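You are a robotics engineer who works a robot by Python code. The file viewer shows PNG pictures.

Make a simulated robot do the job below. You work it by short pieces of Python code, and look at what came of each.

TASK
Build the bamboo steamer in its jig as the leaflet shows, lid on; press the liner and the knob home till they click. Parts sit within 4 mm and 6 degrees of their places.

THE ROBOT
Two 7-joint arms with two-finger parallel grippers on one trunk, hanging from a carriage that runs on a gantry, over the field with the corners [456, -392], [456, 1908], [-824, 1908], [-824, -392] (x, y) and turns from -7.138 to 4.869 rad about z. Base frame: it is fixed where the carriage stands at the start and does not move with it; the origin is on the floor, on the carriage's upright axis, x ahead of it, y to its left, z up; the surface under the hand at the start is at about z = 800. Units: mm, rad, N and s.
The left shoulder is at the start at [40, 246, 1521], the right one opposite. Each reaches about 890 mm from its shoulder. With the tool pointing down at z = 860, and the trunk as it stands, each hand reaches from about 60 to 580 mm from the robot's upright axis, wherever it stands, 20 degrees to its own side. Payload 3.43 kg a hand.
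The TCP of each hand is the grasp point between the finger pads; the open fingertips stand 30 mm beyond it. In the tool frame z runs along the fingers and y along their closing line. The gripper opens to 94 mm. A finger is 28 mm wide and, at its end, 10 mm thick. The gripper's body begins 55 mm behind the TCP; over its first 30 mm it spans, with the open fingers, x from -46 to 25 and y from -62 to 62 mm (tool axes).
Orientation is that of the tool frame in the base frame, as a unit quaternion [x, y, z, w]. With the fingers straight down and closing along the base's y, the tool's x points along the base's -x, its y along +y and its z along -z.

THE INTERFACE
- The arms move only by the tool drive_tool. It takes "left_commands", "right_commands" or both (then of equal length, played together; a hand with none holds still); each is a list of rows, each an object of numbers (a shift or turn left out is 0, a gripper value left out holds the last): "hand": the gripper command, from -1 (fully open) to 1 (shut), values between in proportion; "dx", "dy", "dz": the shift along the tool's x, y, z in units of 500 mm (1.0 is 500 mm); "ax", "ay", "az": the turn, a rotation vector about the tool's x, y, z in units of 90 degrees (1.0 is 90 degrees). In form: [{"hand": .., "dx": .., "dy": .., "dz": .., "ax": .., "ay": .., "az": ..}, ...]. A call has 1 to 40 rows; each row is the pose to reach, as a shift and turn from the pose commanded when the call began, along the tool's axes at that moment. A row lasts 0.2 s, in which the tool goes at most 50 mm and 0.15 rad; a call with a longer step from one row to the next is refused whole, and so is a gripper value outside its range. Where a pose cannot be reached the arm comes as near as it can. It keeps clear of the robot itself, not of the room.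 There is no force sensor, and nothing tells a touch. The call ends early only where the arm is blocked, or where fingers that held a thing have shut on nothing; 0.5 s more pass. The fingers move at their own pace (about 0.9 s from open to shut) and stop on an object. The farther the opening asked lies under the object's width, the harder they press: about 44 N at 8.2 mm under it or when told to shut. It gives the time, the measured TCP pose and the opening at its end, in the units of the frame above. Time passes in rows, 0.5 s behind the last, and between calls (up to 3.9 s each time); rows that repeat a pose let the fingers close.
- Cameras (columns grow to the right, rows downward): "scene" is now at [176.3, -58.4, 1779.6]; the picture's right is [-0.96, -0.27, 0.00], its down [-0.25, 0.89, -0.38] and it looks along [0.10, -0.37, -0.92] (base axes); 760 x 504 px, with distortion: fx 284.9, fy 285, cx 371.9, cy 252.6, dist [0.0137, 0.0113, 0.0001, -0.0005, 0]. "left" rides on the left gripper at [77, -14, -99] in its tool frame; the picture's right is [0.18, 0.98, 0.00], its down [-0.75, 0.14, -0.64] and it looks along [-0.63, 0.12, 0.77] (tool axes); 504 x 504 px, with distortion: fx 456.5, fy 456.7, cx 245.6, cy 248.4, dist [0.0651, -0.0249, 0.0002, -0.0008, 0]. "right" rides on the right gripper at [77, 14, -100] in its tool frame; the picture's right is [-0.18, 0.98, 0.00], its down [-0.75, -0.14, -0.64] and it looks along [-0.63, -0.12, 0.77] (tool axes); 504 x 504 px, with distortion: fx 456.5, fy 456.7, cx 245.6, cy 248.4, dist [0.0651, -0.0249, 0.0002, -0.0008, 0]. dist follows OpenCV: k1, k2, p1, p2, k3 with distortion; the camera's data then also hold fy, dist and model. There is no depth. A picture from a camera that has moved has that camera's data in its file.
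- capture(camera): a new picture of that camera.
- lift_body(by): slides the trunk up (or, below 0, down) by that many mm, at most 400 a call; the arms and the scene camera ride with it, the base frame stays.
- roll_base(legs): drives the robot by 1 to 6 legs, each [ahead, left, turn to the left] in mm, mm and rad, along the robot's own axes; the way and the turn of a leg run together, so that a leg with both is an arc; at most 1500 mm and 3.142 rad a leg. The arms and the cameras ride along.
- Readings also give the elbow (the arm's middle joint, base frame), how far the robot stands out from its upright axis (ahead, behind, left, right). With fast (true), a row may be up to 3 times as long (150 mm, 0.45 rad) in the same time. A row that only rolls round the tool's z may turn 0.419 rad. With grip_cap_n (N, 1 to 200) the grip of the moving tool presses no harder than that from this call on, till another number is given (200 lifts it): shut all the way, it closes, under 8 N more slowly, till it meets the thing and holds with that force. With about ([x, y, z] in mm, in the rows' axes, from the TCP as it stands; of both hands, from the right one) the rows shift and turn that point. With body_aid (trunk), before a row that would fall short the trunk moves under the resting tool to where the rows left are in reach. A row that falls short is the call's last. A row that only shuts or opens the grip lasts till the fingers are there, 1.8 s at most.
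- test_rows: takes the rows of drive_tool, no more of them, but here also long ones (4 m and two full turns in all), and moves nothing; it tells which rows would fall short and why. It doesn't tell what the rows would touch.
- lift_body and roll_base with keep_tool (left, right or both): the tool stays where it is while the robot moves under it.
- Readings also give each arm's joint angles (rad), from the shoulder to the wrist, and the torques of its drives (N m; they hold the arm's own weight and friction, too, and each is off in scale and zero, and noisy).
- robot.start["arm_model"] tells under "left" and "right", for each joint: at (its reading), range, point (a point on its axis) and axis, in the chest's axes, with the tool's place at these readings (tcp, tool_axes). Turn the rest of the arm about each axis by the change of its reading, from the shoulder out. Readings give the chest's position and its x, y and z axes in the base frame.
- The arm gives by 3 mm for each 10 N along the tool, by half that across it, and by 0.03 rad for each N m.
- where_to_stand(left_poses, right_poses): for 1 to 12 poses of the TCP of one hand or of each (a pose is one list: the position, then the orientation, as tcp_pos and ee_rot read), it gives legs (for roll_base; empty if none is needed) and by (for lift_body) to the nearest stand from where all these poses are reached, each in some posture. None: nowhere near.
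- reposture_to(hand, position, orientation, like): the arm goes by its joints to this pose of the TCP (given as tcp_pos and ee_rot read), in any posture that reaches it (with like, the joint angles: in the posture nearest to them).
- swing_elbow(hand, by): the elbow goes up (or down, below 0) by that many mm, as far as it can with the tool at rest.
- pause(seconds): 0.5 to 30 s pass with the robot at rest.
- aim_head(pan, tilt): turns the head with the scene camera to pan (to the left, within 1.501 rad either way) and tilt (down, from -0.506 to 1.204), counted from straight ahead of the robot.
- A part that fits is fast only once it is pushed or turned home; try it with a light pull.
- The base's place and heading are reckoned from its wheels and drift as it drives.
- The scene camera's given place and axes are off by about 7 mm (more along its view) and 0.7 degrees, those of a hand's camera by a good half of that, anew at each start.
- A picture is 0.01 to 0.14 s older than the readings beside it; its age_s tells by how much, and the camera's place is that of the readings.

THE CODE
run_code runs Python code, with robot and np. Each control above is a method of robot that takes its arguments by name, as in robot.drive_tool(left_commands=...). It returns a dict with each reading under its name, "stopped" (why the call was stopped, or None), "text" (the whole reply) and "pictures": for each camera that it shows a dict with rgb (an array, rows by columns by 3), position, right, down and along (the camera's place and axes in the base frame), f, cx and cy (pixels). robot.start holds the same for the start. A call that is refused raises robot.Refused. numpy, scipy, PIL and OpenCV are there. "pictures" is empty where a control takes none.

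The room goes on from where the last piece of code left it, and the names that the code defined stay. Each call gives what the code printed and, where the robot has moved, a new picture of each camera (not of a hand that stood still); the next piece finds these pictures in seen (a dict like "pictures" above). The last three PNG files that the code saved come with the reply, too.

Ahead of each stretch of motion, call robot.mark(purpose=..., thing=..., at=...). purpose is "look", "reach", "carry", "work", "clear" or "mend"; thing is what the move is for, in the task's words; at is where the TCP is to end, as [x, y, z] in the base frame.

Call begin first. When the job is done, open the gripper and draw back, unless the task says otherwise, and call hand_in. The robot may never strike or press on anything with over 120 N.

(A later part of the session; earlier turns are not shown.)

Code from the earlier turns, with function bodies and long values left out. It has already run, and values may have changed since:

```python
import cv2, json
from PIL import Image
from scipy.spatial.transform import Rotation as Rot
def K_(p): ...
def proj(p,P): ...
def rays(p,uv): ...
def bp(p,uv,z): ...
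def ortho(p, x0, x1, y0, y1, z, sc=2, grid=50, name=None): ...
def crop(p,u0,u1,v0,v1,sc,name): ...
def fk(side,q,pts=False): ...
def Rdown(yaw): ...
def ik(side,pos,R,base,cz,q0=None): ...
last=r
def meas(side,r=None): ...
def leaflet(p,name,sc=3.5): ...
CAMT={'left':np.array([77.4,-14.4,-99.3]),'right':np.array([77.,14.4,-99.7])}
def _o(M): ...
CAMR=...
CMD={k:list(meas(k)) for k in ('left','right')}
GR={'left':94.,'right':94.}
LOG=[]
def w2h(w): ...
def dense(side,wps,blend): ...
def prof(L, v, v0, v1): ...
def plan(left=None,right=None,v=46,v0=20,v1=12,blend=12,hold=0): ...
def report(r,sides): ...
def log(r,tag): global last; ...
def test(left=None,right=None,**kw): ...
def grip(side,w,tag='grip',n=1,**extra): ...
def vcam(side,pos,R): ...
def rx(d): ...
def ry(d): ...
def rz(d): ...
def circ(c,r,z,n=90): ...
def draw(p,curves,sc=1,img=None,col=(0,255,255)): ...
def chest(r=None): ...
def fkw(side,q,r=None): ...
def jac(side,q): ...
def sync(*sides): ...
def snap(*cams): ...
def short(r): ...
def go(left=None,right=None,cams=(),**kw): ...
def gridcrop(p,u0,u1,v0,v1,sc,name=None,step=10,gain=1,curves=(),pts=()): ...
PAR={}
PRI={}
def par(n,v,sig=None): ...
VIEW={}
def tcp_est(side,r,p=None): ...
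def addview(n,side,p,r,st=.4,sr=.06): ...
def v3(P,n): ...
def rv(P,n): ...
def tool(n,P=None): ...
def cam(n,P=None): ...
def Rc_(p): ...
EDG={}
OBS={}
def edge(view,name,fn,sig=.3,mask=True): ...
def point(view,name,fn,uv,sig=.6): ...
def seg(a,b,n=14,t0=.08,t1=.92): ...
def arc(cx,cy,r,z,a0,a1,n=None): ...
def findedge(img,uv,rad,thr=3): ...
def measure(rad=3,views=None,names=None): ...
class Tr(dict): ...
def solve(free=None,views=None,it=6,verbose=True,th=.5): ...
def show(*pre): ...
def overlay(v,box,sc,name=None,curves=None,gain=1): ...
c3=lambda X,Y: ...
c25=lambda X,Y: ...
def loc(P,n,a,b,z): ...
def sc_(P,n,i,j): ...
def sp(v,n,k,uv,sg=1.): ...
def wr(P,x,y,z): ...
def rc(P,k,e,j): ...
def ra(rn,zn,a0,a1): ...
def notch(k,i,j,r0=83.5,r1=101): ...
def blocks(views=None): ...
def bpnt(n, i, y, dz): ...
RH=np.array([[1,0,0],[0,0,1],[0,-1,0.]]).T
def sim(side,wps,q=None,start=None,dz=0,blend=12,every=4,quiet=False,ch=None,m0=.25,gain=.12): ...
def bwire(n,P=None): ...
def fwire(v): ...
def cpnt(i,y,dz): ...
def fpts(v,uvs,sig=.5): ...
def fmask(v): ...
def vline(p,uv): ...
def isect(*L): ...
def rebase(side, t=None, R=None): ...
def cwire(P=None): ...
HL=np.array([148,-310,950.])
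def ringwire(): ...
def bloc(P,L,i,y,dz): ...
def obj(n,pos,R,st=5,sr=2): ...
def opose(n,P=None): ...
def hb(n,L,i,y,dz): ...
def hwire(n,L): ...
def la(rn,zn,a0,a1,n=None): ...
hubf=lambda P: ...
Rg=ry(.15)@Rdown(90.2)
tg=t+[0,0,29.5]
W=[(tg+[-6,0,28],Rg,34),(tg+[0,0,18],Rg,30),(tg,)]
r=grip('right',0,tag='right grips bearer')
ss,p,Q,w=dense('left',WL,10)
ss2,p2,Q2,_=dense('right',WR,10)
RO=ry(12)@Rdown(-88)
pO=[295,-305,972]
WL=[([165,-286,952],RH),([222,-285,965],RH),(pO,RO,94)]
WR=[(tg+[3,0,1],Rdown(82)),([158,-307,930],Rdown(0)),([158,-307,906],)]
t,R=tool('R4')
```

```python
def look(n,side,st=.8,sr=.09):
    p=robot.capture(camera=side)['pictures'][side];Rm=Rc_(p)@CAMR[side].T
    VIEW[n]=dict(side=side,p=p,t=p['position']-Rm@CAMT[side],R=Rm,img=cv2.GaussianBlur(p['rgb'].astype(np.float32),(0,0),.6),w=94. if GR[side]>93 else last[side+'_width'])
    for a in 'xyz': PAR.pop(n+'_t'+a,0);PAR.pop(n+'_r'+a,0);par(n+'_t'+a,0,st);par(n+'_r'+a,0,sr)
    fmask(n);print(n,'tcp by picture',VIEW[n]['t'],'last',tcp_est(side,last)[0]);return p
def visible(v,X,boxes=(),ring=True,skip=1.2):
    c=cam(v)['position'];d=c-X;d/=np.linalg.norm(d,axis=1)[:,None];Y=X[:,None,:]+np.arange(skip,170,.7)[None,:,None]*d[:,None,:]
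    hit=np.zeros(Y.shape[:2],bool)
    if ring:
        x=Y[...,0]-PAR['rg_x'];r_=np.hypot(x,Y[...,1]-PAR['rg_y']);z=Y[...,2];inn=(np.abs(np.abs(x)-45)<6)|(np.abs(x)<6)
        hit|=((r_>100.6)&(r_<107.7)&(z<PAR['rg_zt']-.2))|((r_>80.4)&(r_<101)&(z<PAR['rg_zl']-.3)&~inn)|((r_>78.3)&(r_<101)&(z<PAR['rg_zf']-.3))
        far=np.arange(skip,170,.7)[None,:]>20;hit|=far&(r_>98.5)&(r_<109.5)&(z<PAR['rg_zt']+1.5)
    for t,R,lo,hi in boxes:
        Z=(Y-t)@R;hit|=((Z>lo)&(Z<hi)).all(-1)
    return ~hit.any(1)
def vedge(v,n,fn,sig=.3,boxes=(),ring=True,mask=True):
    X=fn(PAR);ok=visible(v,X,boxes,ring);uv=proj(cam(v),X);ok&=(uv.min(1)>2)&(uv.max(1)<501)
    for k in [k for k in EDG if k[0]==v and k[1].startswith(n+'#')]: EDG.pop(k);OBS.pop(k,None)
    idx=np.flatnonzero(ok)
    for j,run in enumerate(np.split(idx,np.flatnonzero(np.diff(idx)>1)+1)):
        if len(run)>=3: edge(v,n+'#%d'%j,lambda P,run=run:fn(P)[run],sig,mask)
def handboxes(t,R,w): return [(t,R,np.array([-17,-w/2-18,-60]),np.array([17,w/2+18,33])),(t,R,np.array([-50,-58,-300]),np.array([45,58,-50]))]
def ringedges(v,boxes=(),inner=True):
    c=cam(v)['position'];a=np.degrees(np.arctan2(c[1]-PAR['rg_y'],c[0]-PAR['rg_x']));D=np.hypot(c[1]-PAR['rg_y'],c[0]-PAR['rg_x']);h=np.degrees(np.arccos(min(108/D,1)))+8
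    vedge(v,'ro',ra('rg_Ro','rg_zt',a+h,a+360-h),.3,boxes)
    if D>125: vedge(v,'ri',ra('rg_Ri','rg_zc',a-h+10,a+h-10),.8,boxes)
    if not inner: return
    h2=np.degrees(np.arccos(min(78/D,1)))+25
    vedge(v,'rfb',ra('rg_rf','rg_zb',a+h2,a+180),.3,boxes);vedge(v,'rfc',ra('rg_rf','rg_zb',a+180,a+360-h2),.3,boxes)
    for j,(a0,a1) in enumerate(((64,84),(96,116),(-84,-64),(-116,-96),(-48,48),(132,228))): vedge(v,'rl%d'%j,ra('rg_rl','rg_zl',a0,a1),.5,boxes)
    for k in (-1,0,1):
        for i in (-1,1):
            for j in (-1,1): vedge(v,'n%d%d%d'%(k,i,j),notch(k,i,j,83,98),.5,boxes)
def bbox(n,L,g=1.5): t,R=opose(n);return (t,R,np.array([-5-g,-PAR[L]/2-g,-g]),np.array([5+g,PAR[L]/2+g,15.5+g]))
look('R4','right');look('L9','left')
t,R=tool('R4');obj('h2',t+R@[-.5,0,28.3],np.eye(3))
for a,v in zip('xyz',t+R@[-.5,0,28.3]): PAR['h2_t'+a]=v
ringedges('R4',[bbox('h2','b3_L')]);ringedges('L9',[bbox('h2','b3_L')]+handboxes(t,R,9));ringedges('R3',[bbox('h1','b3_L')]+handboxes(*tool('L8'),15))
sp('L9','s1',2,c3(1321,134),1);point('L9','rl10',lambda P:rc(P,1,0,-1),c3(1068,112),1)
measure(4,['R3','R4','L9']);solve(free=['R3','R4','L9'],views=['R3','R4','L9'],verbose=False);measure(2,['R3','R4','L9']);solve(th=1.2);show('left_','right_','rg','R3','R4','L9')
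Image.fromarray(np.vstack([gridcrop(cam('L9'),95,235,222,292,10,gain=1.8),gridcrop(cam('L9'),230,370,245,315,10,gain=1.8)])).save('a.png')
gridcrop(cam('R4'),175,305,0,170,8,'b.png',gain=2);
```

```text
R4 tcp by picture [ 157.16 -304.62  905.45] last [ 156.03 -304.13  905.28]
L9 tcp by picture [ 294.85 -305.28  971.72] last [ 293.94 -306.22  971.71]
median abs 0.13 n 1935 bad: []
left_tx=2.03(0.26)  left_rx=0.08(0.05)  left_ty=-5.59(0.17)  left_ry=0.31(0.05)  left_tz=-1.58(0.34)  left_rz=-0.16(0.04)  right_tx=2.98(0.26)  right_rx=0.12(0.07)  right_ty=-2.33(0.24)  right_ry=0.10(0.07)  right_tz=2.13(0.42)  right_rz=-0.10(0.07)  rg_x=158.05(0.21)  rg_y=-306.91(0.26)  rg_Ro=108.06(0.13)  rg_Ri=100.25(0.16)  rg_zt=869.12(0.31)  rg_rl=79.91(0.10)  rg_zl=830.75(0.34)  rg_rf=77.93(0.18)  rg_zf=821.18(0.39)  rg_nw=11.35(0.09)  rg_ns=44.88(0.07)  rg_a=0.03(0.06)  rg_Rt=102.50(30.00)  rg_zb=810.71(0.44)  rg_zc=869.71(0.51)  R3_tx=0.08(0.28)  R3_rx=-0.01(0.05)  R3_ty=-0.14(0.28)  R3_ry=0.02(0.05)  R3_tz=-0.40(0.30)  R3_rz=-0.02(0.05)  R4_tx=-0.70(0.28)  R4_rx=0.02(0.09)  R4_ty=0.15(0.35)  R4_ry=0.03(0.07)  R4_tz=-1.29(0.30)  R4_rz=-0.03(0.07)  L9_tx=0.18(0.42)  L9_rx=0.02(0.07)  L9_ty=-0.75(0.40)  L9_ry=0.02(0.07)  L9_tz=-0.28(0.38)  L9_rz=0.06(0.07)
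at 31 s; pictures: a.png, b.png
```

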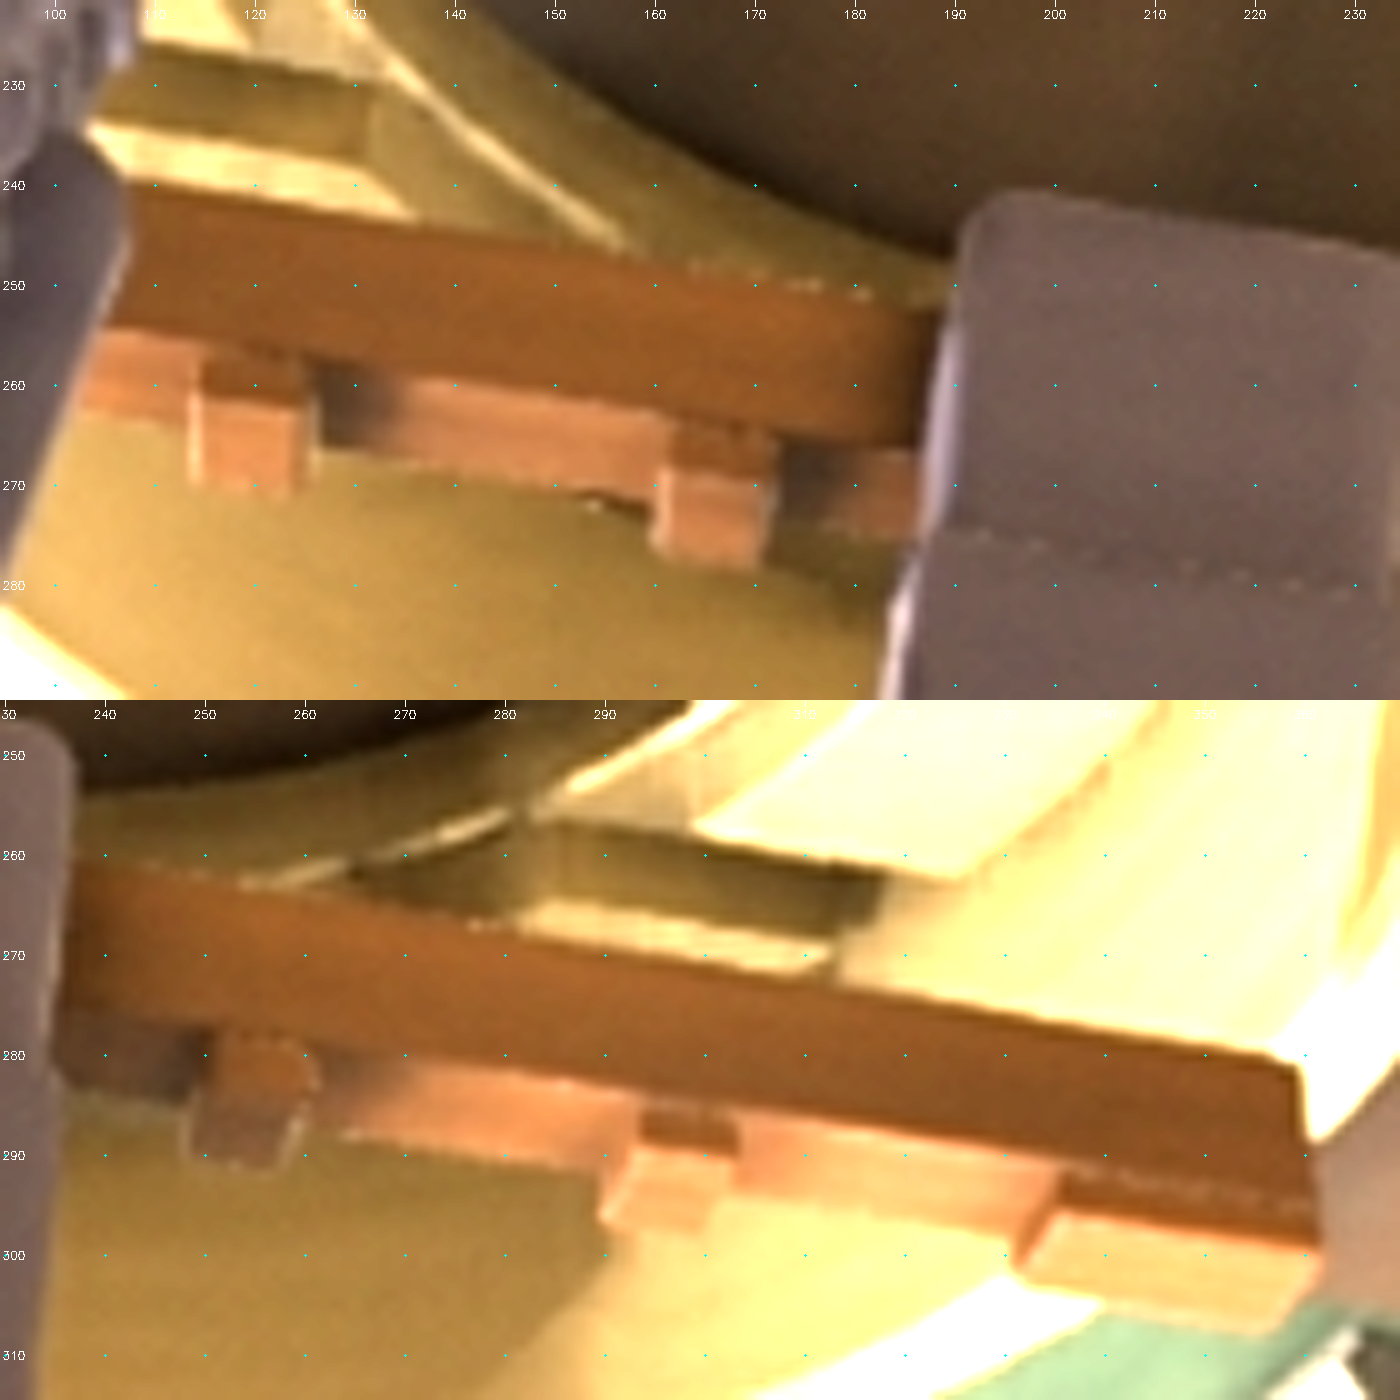

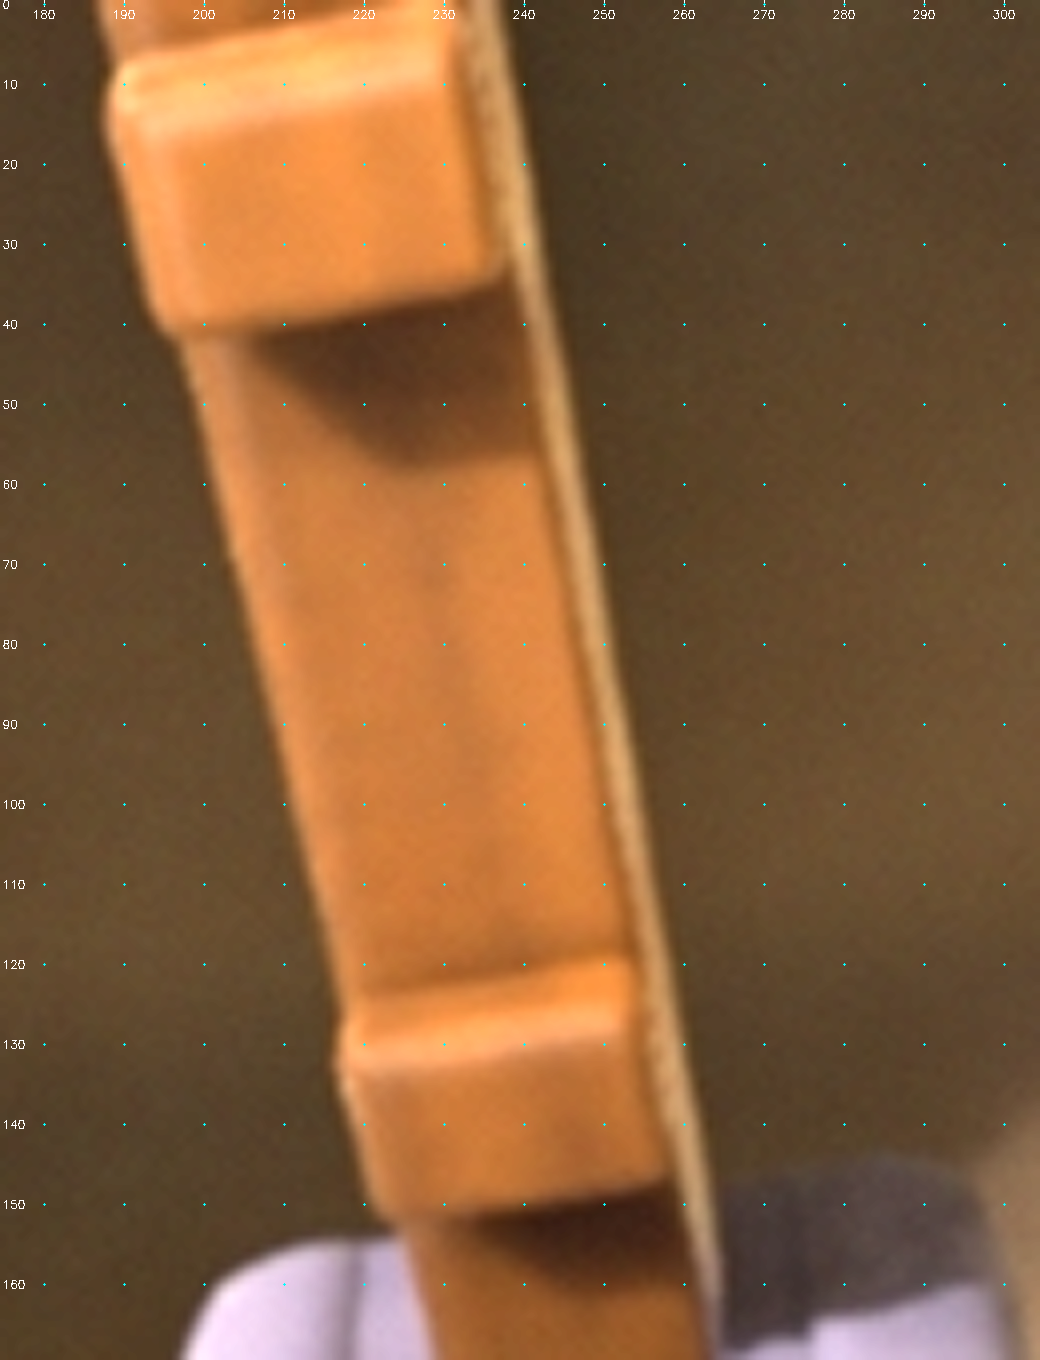

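```python
def bedges(v,n,L,boxes=(),ring=True):
    t,R=opose(n);c=R.T@(cam(v)['position']-t);i=1 if c[0]>0 else -1
    S=lambda a,b,N,t0=.15,t1=.85:(lambda P:seg(hb(n,L,*a)(P),hb(n,L,*b)(P),N,t0,t1))
    if abs(c[0])>5: vedge(v,n+'bot',S((i,('e',-1),2),(i,('e',1),2),60,.02,.98),.35,boxes,ring)
    for k in range(-3,3):
        for ii in ((-i,) if abs(c[0])>5 else (-1,1)): vedge(v,n+'top%d%d'%(k,ii),S((ii,(k,1),1),(ii,(k+1,-1),1),6,.25,.75),.4,boxes,ring)
    for k in range(-3,4):
        j=-1 if c[1]>k*28 else 1
        y=('e',j) if k*j==3 else (k,j)
        vedge(v,n+'tt%d'%k,S((-1,y,0),(1,y,0),5,.25,.75),.6,boxes,ring)
t,R=tool('R4')
bedges('R4','h2','b3_L');bedges('L9','h2','b3_L',handboxes(t,R,9))
for k,(i,y,dz,uv) in enumerate([(1,('e',-1),2,(359.7,280.8)),(1,('e',-1),0,(362.3,300)),(-1,('e',-1),0,(356.5,308))]): point('L9','h2%d'%k,hb('h2','b3_L',i,y,dz),uv,.8)
for rad in (4,2): measure(rad,['R4','L9'],['h2']);solve(free=['h2','R4','L9'],views=['R4','L9'],th=.8)
show('h2');print(tool('R4')[0],np.degrees(Rot.from_matrix(tool('R4')[1]@Rdown(0).T).as_rotvec()))
Image.fromarray(np.hstack([overlay('R4',(40,504,0,360),1.8),overlay('L9',(40,404,0,360),1.8)])).save('a.png')
```

```text
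median abs 0.18 n 345 bad: [('L9', 'h2tt-1#0', 1.1), ('L9', 'h2tt2#0', 0.9)]
median abs 0.17 n 350 bad: [('L9', 'h2tt-1#0', 1.2), ('L9', 'h2tt1#0', 0.9)]
h2_tx=156.76(0.18)  h2_rx=-0.09(0.15)  h2_ty=-305.65(0.16)  h2_ry=-1.90(0.46)  h2_tz=876.02(0.19)  h2_rz=0.59(0.20)
[ 156.51 -304.29  904.15] [-0.06  0.14  0.29]
at 31 s; pictures: a.png
```

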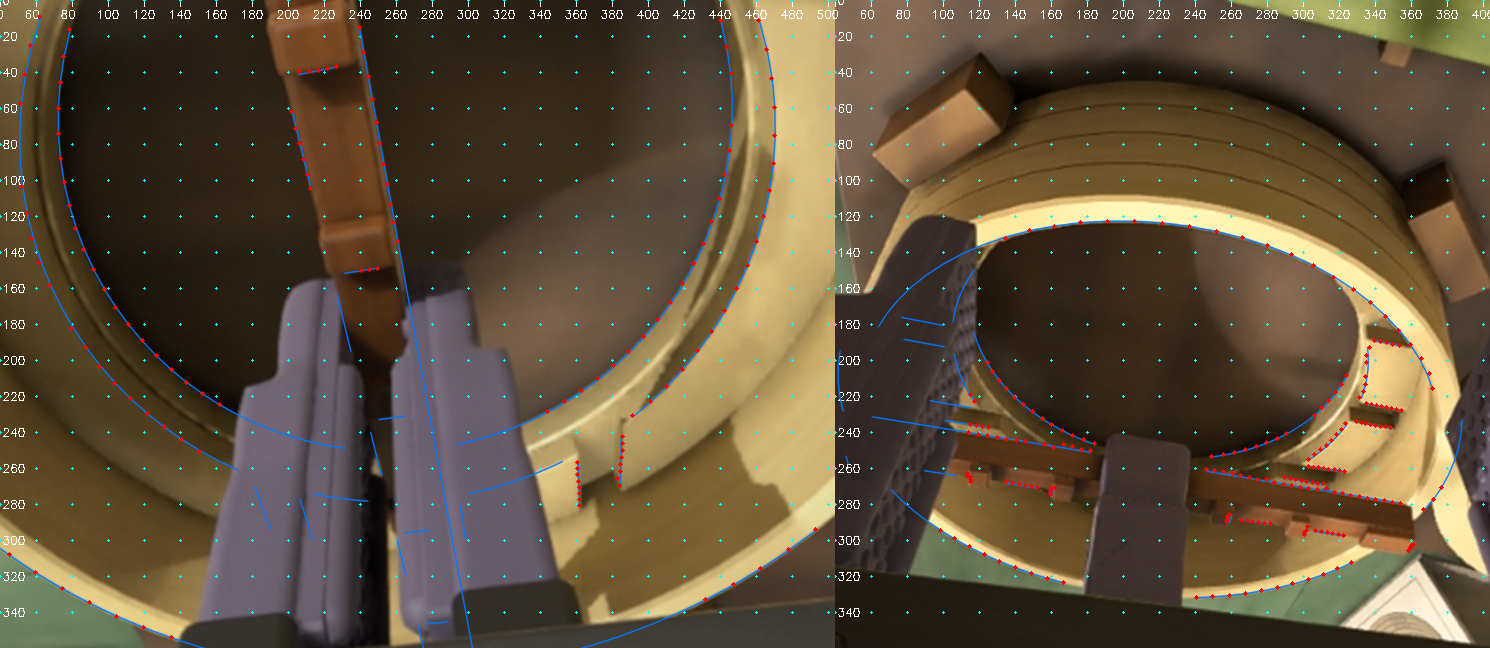

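```python
PRI['h2_ry']=(.14,.2);solve(free=['h2','R4','L9'],views=['R4','L9'],verbose=False);show('h2')
def inhand(n,v):
    t,R=tool(v);a,B=opose(n);return R.T@(a-t),R.T@B
def tool_for(ih,pos,B): R=B@ih[1].T;return np.array(pos)-R@ih[0],R
IH=inhand('h2','R4');print(IH[0]);rebase('right',*tool('R4'))
p_,R_=tool_for(IH,[PAR['rg_x'],PAR['rg_y'],834],np.eye(3))
robot.mark(purpose='carry',thing='the long bearer',at=(p_-[0,0,12.5]).tolist())
go(right=[(p_+[0,0,39],R_),(p_,)],blend=0,v=16,v0=3.5,v1=5,tag='b3 above ledge')
```

```text
h2_tx=156.82(0.18)  h2_rx=-0.17(0.16)  h2_ty=-305.51(0.16)  h2_ry=-0.04(0.19)  h2_tz=876.25(0.19)  h2_rz=0.75(0.21)
[-1.26  0.33 27.89]
right tcp [ 159.1 -305.9  862.3] err [ 1.3 -0.2  0.4] rot err deg [ 0.01 -0.12 -0.16] w 8.7 
   q [0.674, -0.262, -1.625, 0.674, -0.92, -0.648, 2.293] tau [12.15, -9.98, 3.38, 4.89, -0.11, -0.3, 0.32] elbow [-80.6, -217.6, 1273.2]
t 32.5 chest [51.1, 16.4, 1521.0] stopped None
LOG 12 b3 above ledge []
at 32 s; pictures: scene, right
```

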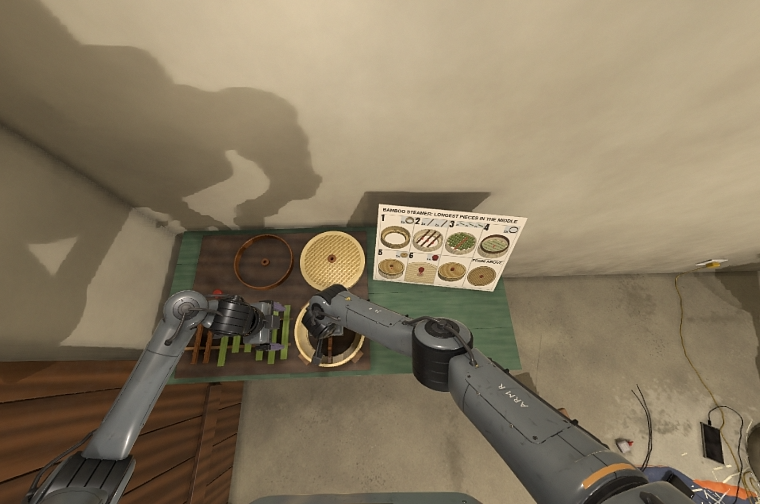

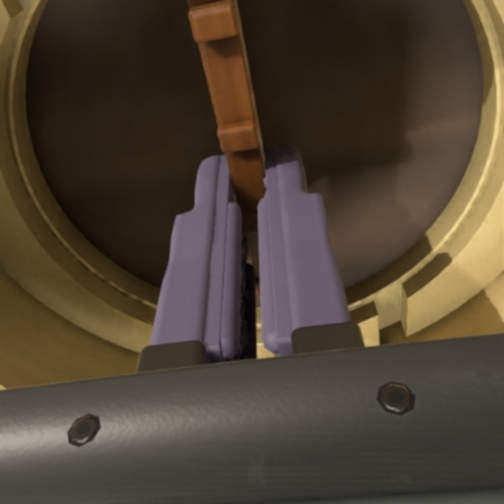

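```python
def setobj(n,v,ih,st=.25,sr=.15):
    t,R=tool(v)
    for a in 'xyz': PAR.pop(n+'_t'+a,0);PAR.pop(n+'_r'+a,0)
    obj(n,t+R@ih[0],R@ih[1],st,sr)
def eul(R): return np.degrees(Rot.from_matrix(R).as_rotvec())
def localize(v,boxes):
    ringedges(v,boxes)
    for rad in (4,2): measure(rad,[v]);solve(free=[v+'_'],views=[v],verbose=rad==2,th=.8)
look('R5','right');look('L10','left');setobj('h3','R5',IH)
localize('R5',[bbox('h3','b3_L')]);setobj('h3','R5',IH);localize('L10',[bbox('h3','b3_L')]+handboxes(*tool('R5'),9))
print('by right cam',opose('h3')[0],eul(opose('h3')[1]))
bedges('R5','h3','b3_L');bedges('L10','h3','b3_L',handboxes(*tool('R5'),9))
for rad in (3,2): measure(rad,['R5','L10'],['h3']);solve(free=['h3','R5','L10'],views=['R5','L10'],th=.8)
print('both',opose('h3')[0],eul(opose('h3')[1]),'tool',tool('R5')[0],eul(tool('R5')[1]@Rdown(0).T));show('h3','R5')
Image.fromarray(np.hstack([overlay('R5',(0,504,0,360),1.8),overlay('L10',(60,404,0,360),1.8)])).save('a.png')
```

```text
R5 tcp by picture [ 158.57 -305.84  862.92] last [ 158.8  -306.16  862.27]
L10 tcp by picture [ 294.55 -305.89  971.6 ] last [ 292.81 -306.85  971.37]
median abs 0.14 n 82 bad: []
median abs 0.15 n 75 bad: []
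by right cam [ 158.95 -307.32  833.54] [-0.14 -0.14 -0.27]
median abs 0.19 n 259 bad: [('L10', 'h3tt-2#0', 1.5), ('L10', 'h3tt-1#0', 0.9)]
median abs 0.19 n 257 bad: [('L10', 'h3tt-1#0', 1.0)]
both [ 159.04 -307.27  833.63] [-0.13 -0.22 -0.22] tool [ 158.73 -305.97  861.4 ] [-0.1   0.1  -0.78]
R5_tx=0.16(0.10)  R5_rx=-0.03(0.07)  R5_ty=-0.13(0.12)  R5_ry=0.02(0.07)  R5_tz=-1.52(0.08)  R5_rz=-0.05(0.06)  h3_tx=159.04(0.12)  h3_rx=0.01(0.11)  h3_ty=-307.27(0.12)  h3_ry=-0.09(0.15)  h3_tz=833.63(0.14)  h3_rz=0.06(0.11)
at 32 s; pictures: a.png
```

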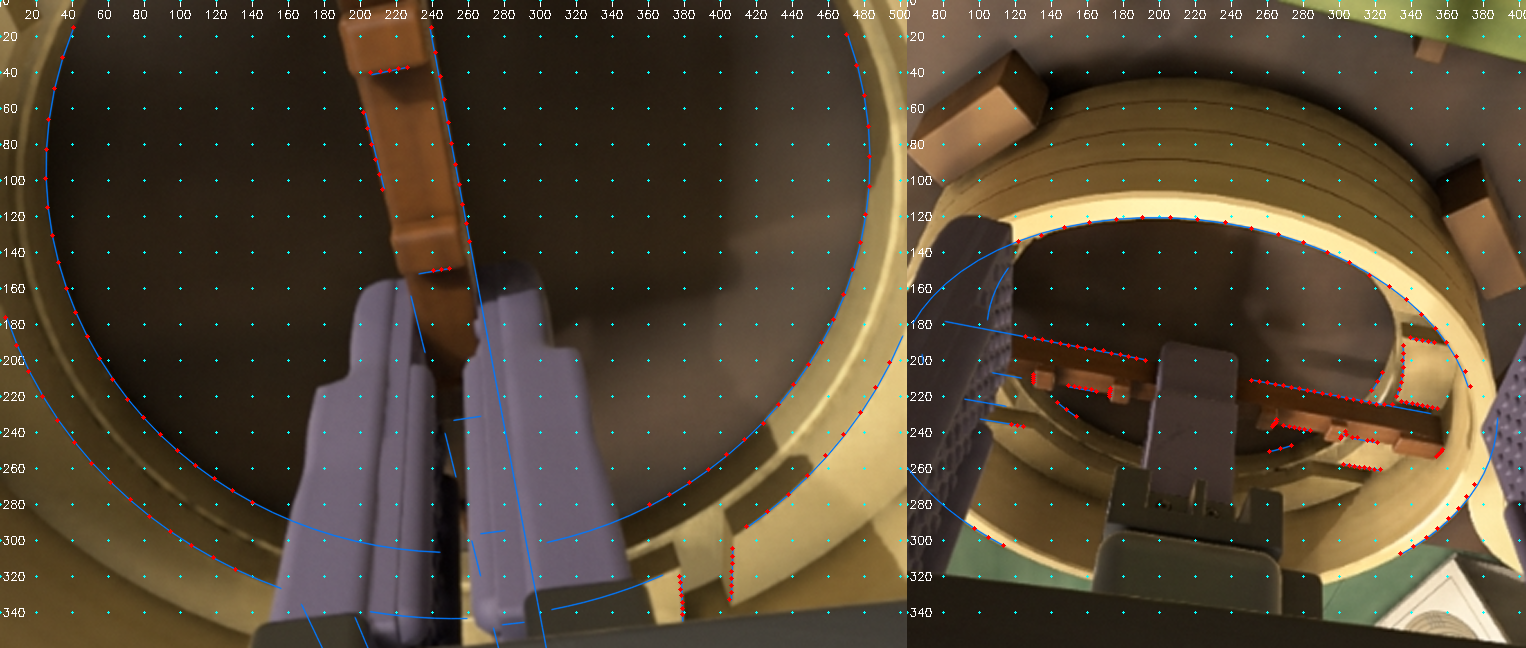

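```python
rebase('right',*tool('R5'));p0,R0c=CMD['right']
go(right=[(p0+[-.95,.3,-.8],rz(.35)@R0c),(p0+[-.95,.3,-6],)],blend=0,v=3,v0=2.5,v1=2,tag='b3 entering')
```

```text
right tcp [ 157.5 -307.5  856.1] err [-0.3 -1.8  0.7] rot err deg [ 0.1  -0.1   0.27] w 8.7 
   q [0.668, -0.272, -1.634, 0.639, -0.899, -0.632, 2.262] tau [12.4, -10.3, 2.46, 3.93, -0.07, -0.2, 0.31] elbow [-78.4, -214.0, 1270.8]
t 33.5 chest [51.2, 16.4, 1521.0] stopped None
LOG 13 b3 entering []
at 33 s; pictures: scene, right
```

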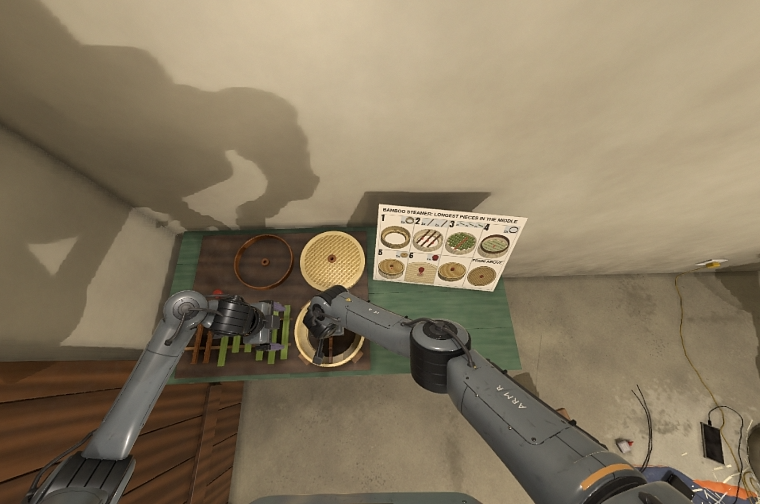

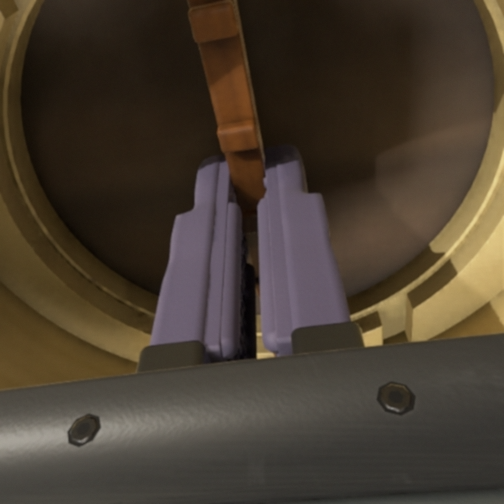

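```python
def bcheck(vh,vo,n,ih,L,extra=()):
    sd='right' if vh[0]=='R' else 'left';so='left' if sd=='right' else 'right';extra=list(extra)
    look(vh,sd);look(vo,so);setobj(n,vh,ih)
    localize(vh,[bbox(n,L)]+extra);setobj(n,vh,ih,.4,.4);PRI[n+'_ry']=(0,.15);localize(vo,[bbox(n,L)]+extra+handboxes(*tool(vh),9))
    print('by own cam',opose(n)[0],eul(opose(n)[1]))
    bedges(vh,n,L);bedges(vo,n,L,handboxes(*tool(vh),9)+extra)
    for rad in (3,2): measure(rad,[vh,vo],[n]);solve(free=[n+'_',vh+'_',vo+'_'],views=[vh,vo],th=1.2,verbose=rad==2)
    print('both',opose(n)[0],eul(opose(n)[1]),'tool',tool(vh)[0],eul(tool(vh)[1]@Rdown(0).T),'cmd',CMD[sd][0])
    Image.fromarray(np.hstack([overlay(vh,(0,504,0,360),1.6),overlay(vo,(60,440,0,360),1.6)])).save('a.png')
bcheck('R6','L11','h4',IH,'b3_L')
```

```text
R6 tcp by picture [ 159.13 -306.79  856.92] last [ 156.99 -307.27  855.93]
L11 tcp by picture [ 294.78 -305.78  971.67] last [ 293.01 -306.8   971.4 ]
median abs 0.18 n 47 bad: []
median abs 0.12 n 49 bad: []
by own cam [ 158.27 -307.6   827.81] [-0.12 -0.03  0.37]
median abs 0.22 n 201 bad: []
both [ 158.33 -307.63  827.91] [-0.31 -0.11  0.33] tool [ 158.14 -306.19  855.71] [-0.09  0.22 -0.13] cmd [ 157.78 -305.67  855.4 ]
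at 33 s; pictures: a.png
```

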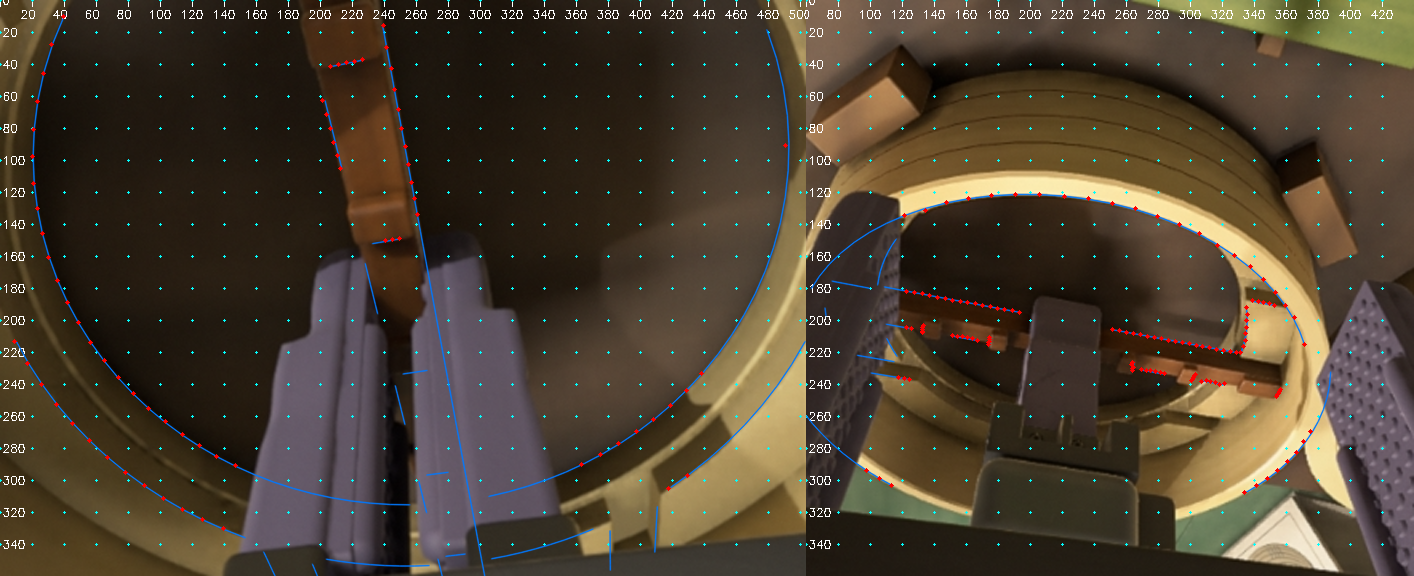

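```python
rebase('right',*tool('R6'));p0,R0c=CMD['right']
go(right=[(p0+[-.2,.8,-6.9],rz(-.1)@R0c)],blend=0,v=4,v0=4,v1=3,tag='b3 seated')
robot.mark(purpose='clear',thing='the long bearer',at=[-15,-307,965])
grip('right',30,tag='release b3');snap('right','left')
rebase('left',*tool('L11'))
show('b1','b2')
ROr=ry(-15)@Rdown(98);pOr=[-15,-312,965]
WR=[([156,-306,912],),(pOr,ROr,94)]
WL=[([330,-308,965],ry(8)@Rdown(-75)),([540.8,-310,900],Rdown(0),28),([540.8,-310,878],)]
sim('right',WR);ql=sim('left',WL)
ql=sim('left',[([540.8,-310,848],),([540.8,-310,890],),([400,-310,915],),([130,-307,912],),([113,-307,850],)],q=ql,start=([540.8,-310,878],Rdown(0)))
print(proj(vcam('right',pOr,ROr),[[113,-222,833],[113,-392,833],[203,-222,833],[203,-392,833]]))
```

```text
right tcp [ 157.3 -305.9  852.5] err [-0.6 -0.5  3.7] rot err deg [ 0.09 -0.22  0.07] w 8.7 
   q [0.661, -0.284, -1.637, 0.611, -0.883, -0.623, 2.244] tau [11.45, -9.42, 3.21, 4.63, -0.13, -0.33, 0.33] elbow [-74.8, -211.7, 1268.0]
t 34.2 chest [51.2, 16.4, 1521.0] stopped None
LOG 14 b3 seated []
right tcp [ 157.3 -305.7  852.5] err [-0.6 -0.3  3.7] rot err deg [ 0.09 -0.22  0.07] w 30.2 
   q [0.661, -0.283, -1.637, 0.611, -0.883, -0.623, 2.244] tau [12.03, -10.57, 2.4, 4.25, -0.08, -0.19, 0.27] elbow [-77.5, -213.7, 1268.8]
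t 35.0 chest [51.1, 16.4, 1521.0] stopped None
LOG 15 release b3 []
b1_x=540.99(0.25)  b1_y=-310.31(0.33)  b1_a=-0.13(0.11)  b2_x=575.96(0.28)  b2_y=-310.55(0.33)  b2_a=-0.19(0.12)
[ 158. -305.  849.] [ 0.66 -0.29 -1.64  0.59 -0.87 -0.62  2.24] margin 0.11 j2 elbow [ -72. -211. 1270.]
[ 151. -306.  913.] [ 0.72 -0.15 -1.56  0.97 -1.11 -0.75  2.43] margin 0.26 j2 elbow [-121. -238. 1273.]
[ 127. -307.  921.] [ 0.77 -0.04 -1.63  1.15 -1.09 -0.72  2.28] margin 0.36 j2 elbow [-158. -252. 1277.]
[ 103. -308.  928.] [ 0.82  0.06 -1.7   1.3  -1.05 -0.68  2.1 ] margin 0.42 j5 elbow [-192. -264. 1287.]
[  80. -309.  936.] [ 0.88  0.16 -1.77  1.43 -0.98 -0.63  1.9 ] margin 0.48 j5 elbow [-225. -275. 1301.]
[  56. -310.  943.] [ 0.94  0.24 -1.84  1.53 -0.91 -0.58  1.67] margin 0.56 j5 elbow [-255. -284. 1317.]
[  32. -310.  950.] [ 1.01  0.32 -1.91  1.62 -0.83 -0.52  1.43] margin 0.64 j5 elbow [-283. -289. 1336.]
[   8. -311.  958.] [ 1.07  0.4  -1.97  1.68 -0.76 -0.45  1.18] margin 0.59 j3 elbow [-308. -292. 1354.]
[ -15. -312.  965.] [ 1.13  0.46 -2.03  1.73 -0.7  -0.37  0.93] margin 0.53 j3 elbow [-329. -294. 1373.]
  worst margin 0.16 j2 err 0.1 smin 0.055 [ 1.13  0.46 -2.03  1.73 -0.7  -0.37  0.93] elbow [-329. -294. 1373.]
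[ 294. -307.  972.] [-0.07  0.56 -0.22  1.76 -1.45 -0.84  0.24] margin 0.02 j5 elbow [ 471.  -45. 1229.]
[ 330. -308.  965.] [-0.03  0.71 -0.34  1.75 -1.34 -0.78  0.48] margin 0.12 j5 elbow [ 508.  -55. 1256.]
[ 369. -308.  953.] [-0.07  0.77 -0.32  1.71 -1.25 -0.73  0.61] margin 0.22 j5 elbow [ 525.  -47. 1270.]
[ 407. -309.  941.] [-0.12  0.78 -0.25  1.64 -1.19 -0.72  0.73] margin 0.27 j5 elbow [ 530.  -37. 1274.]
[ 446. -309.  929.] [-0.15  0.78 -0.19  1.56 -1.15 -0.71  0.84] margin 0.31 j5 elbow [ 532.  -30. 1275.]
[ 484. -309.  917.] [-0.15  0.77 -0.13  1.46 -1.12 -0.7   0.95] margin 0.34 j5 elbow [ 530.  -29. 1274.]
[ 523. -310.  905.] [-0.14  0.76 -0.07  1.34 -1.1  -0.71  1.05] margin 0.37 j5 elbow [ 528.  -32. 1272.]
[ 541. -310.  878.] [-0.09  0.73 -0.09  1.2  -1.01 -0.69  1.02] margin 0.46 j5 elbow [ 519.  -42. 1264.]
  worst margin 0.06 j5 err 0.1 smin 0.090 [-0.09  0.73 -0.09  1.2  -1.01 -0.69  1.02] elbow [ 519.  -42. 1264.]
[ 541. -310.  878.] [-0.09  0.73 -0.09  1.2  -1.01 -0.69  1.02] margin 0.46 j5 elbow [ 519.  -42. 1264.]
[ 531. -310.  890.] [-0.12  0.73 -0.07  1.27 -1.05 -0.72  1.07] margin 0.42 j5 elbow [ 520.  -36. 1265.]
[ 454. -310.  905.] [-0.15  0.65 -0.09  1.47 -1.13 -0.87  1.26] margin 0.34 j5 elbow [ 500.  -26. 1248.]
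[ 375. -310.  915.] [-0.13  0.55 -0.15  1.58 -1.19 -1.01  1.41] margin 0.27 j5 elbow [ 468.  -28. 1228.]
[ 295. -309.  914.] [-0.09  0.42 -0.25  1.61 -1.18 -1.15  1.48] margin 0.29 j5 elbow [ 429.  -35. 1208.]
[ 214. -308.  913.] [-0.05  0.31 -0.38  1.59 -1.1  -1.27  1.52] margin 0.36 j5 elbow [ 388.  -46. 1194.]
[ 136. -307.  909.] [ 0.03  0.22 -0.55  1.52 -0.96 -1.33  1.53] margin 0.50 j5 elbow [ 353.  -67. 1188.]
[ 113. -307.  850.] [ 0.15  0.23 -0.82  1.29 -0.69 -1.14  1.47] margin 0.63 j2 elbow [ 350. -103. 1193.]
  worst margin 0.27 j5 err 0.0 smin 0.063 [ 0.15  0.23 -0.82  1.29 -0.69 -1.14  1.47] elbow [ 350. -103. 1193.]
[[387.27 185.5 ]
 [133.15 195.43]
 [364.2  260.45]
 [159.69 267.39]]
at 35 s; pictures: scene, right
```

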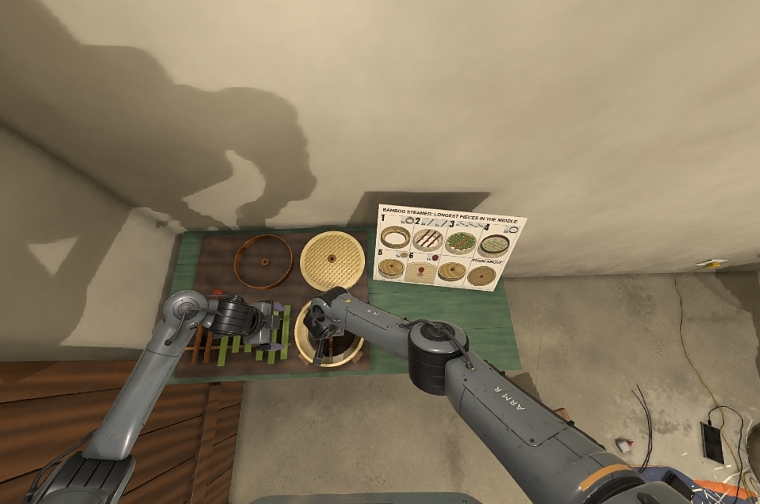

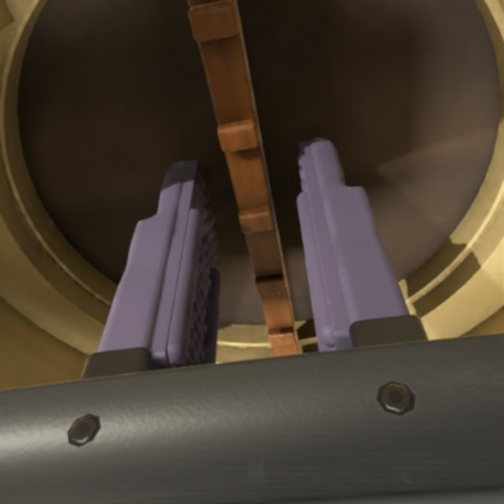

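```python
print(LOG[14]['r']['text'])
bcheck('R7','L12','h5',IH,'b3_L')
A_=[gridcrop(cam(v),300,390,170,275,5.5,gain=1.3) for v in ('L9','L11','L12')];B_=[gridcrop(cam(v),300,390,170,275,5.5,gain=1.3,curves=[[loc(PAR,'rg',k*45-5.7,-np.sqrt(r_**2-(k*45-5.7)**2),z) for r_,z in ((80,830.75),(80,821.2),(100,821.2),(100,830.75),(80,830.75))] for k in (-1,0,1)]+[ra('rg_rf','rg_zf',0,360)(PAR)]) for v in ('L9','L11','L12')]
Image.fromarray(np.vstack([np.hstack(A_),np.hstack(B_)])).save('b.png')
gridcrop(cam('R3'),405,504,95,280,7,'c.png',gain=1.8);
```

```text
t: 34.2
left_tcp_pos: [293.4, -306.9, 971.3]
left_ee_rot: [0.995, 0.016, -0.103, 0.0]
left_width: 92.8
left_joint angles: [-0.065, 0.56, -0.223, 1.759, -1.447, -0.841, 0.241]
left_joint torques: [6.23, 6.72, 3.87, 4.81, -0.38, 0.09, -0.03]
left_elbow: [469.0, -45.4, 1228.5]
right_tcp_pos: [157.3, -305.9, 852.5]
right_ee_rot: [0.708, 0.706, 0.0, 0.0]
right_width: 8.7
right_joint angles: [0.661, -0.284, -1.637, 0.611, -0.883, -0.623, 2.244]
right_joint torques: [11.45, -9.42, 3.21, 4.63, -0.13, -0.33, 0.33]
right_elbow: [-74.8, -211.7, 1268.0]
right joints allow a turn about the tool's z of: [0.873, 0.0]
trunk travel left (down, up): [-674.0, 107.0]
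robot x, y, heading: [51.4, 16.1, -1.598]
stands out: [414.0, 94.0, 498.0, 317.0]
chest position: [51.2, 16.4, 1521.0]
chest axes: [[-0.0242, -0.9997, 0.0], [0.9997, -0.0242, 0.0], [0.0, 0.0, 1.0]]
head pan, tilt: [-0.002, 1.201]
R7 tcp by picture [ 157.84 -305.58  853.16] last [ 156.96 -305.99  852.  ]
L12 tcp by picture [ 294.67 -305.78  971.58] last [ 292.88 -306.8   971.38]
median abs 0.17 n 59 bad: []
median abs 0.13 n 51 bad: []
by own cam [ 157.92 -306.47  822.88] [-0.1  -0.08  0.33]
median abs 0.26 n 272 bad: []
both [ 157.69 -306.51  822.36] [-0.1  -0.18  0.13] tool [ 157.77 -305.15  850.75] [-0.07  0.19 -0.16] cmd [ 157.94 -305.39  848.81]
at 35 s; pictures: a.png, b.png, c.png
```

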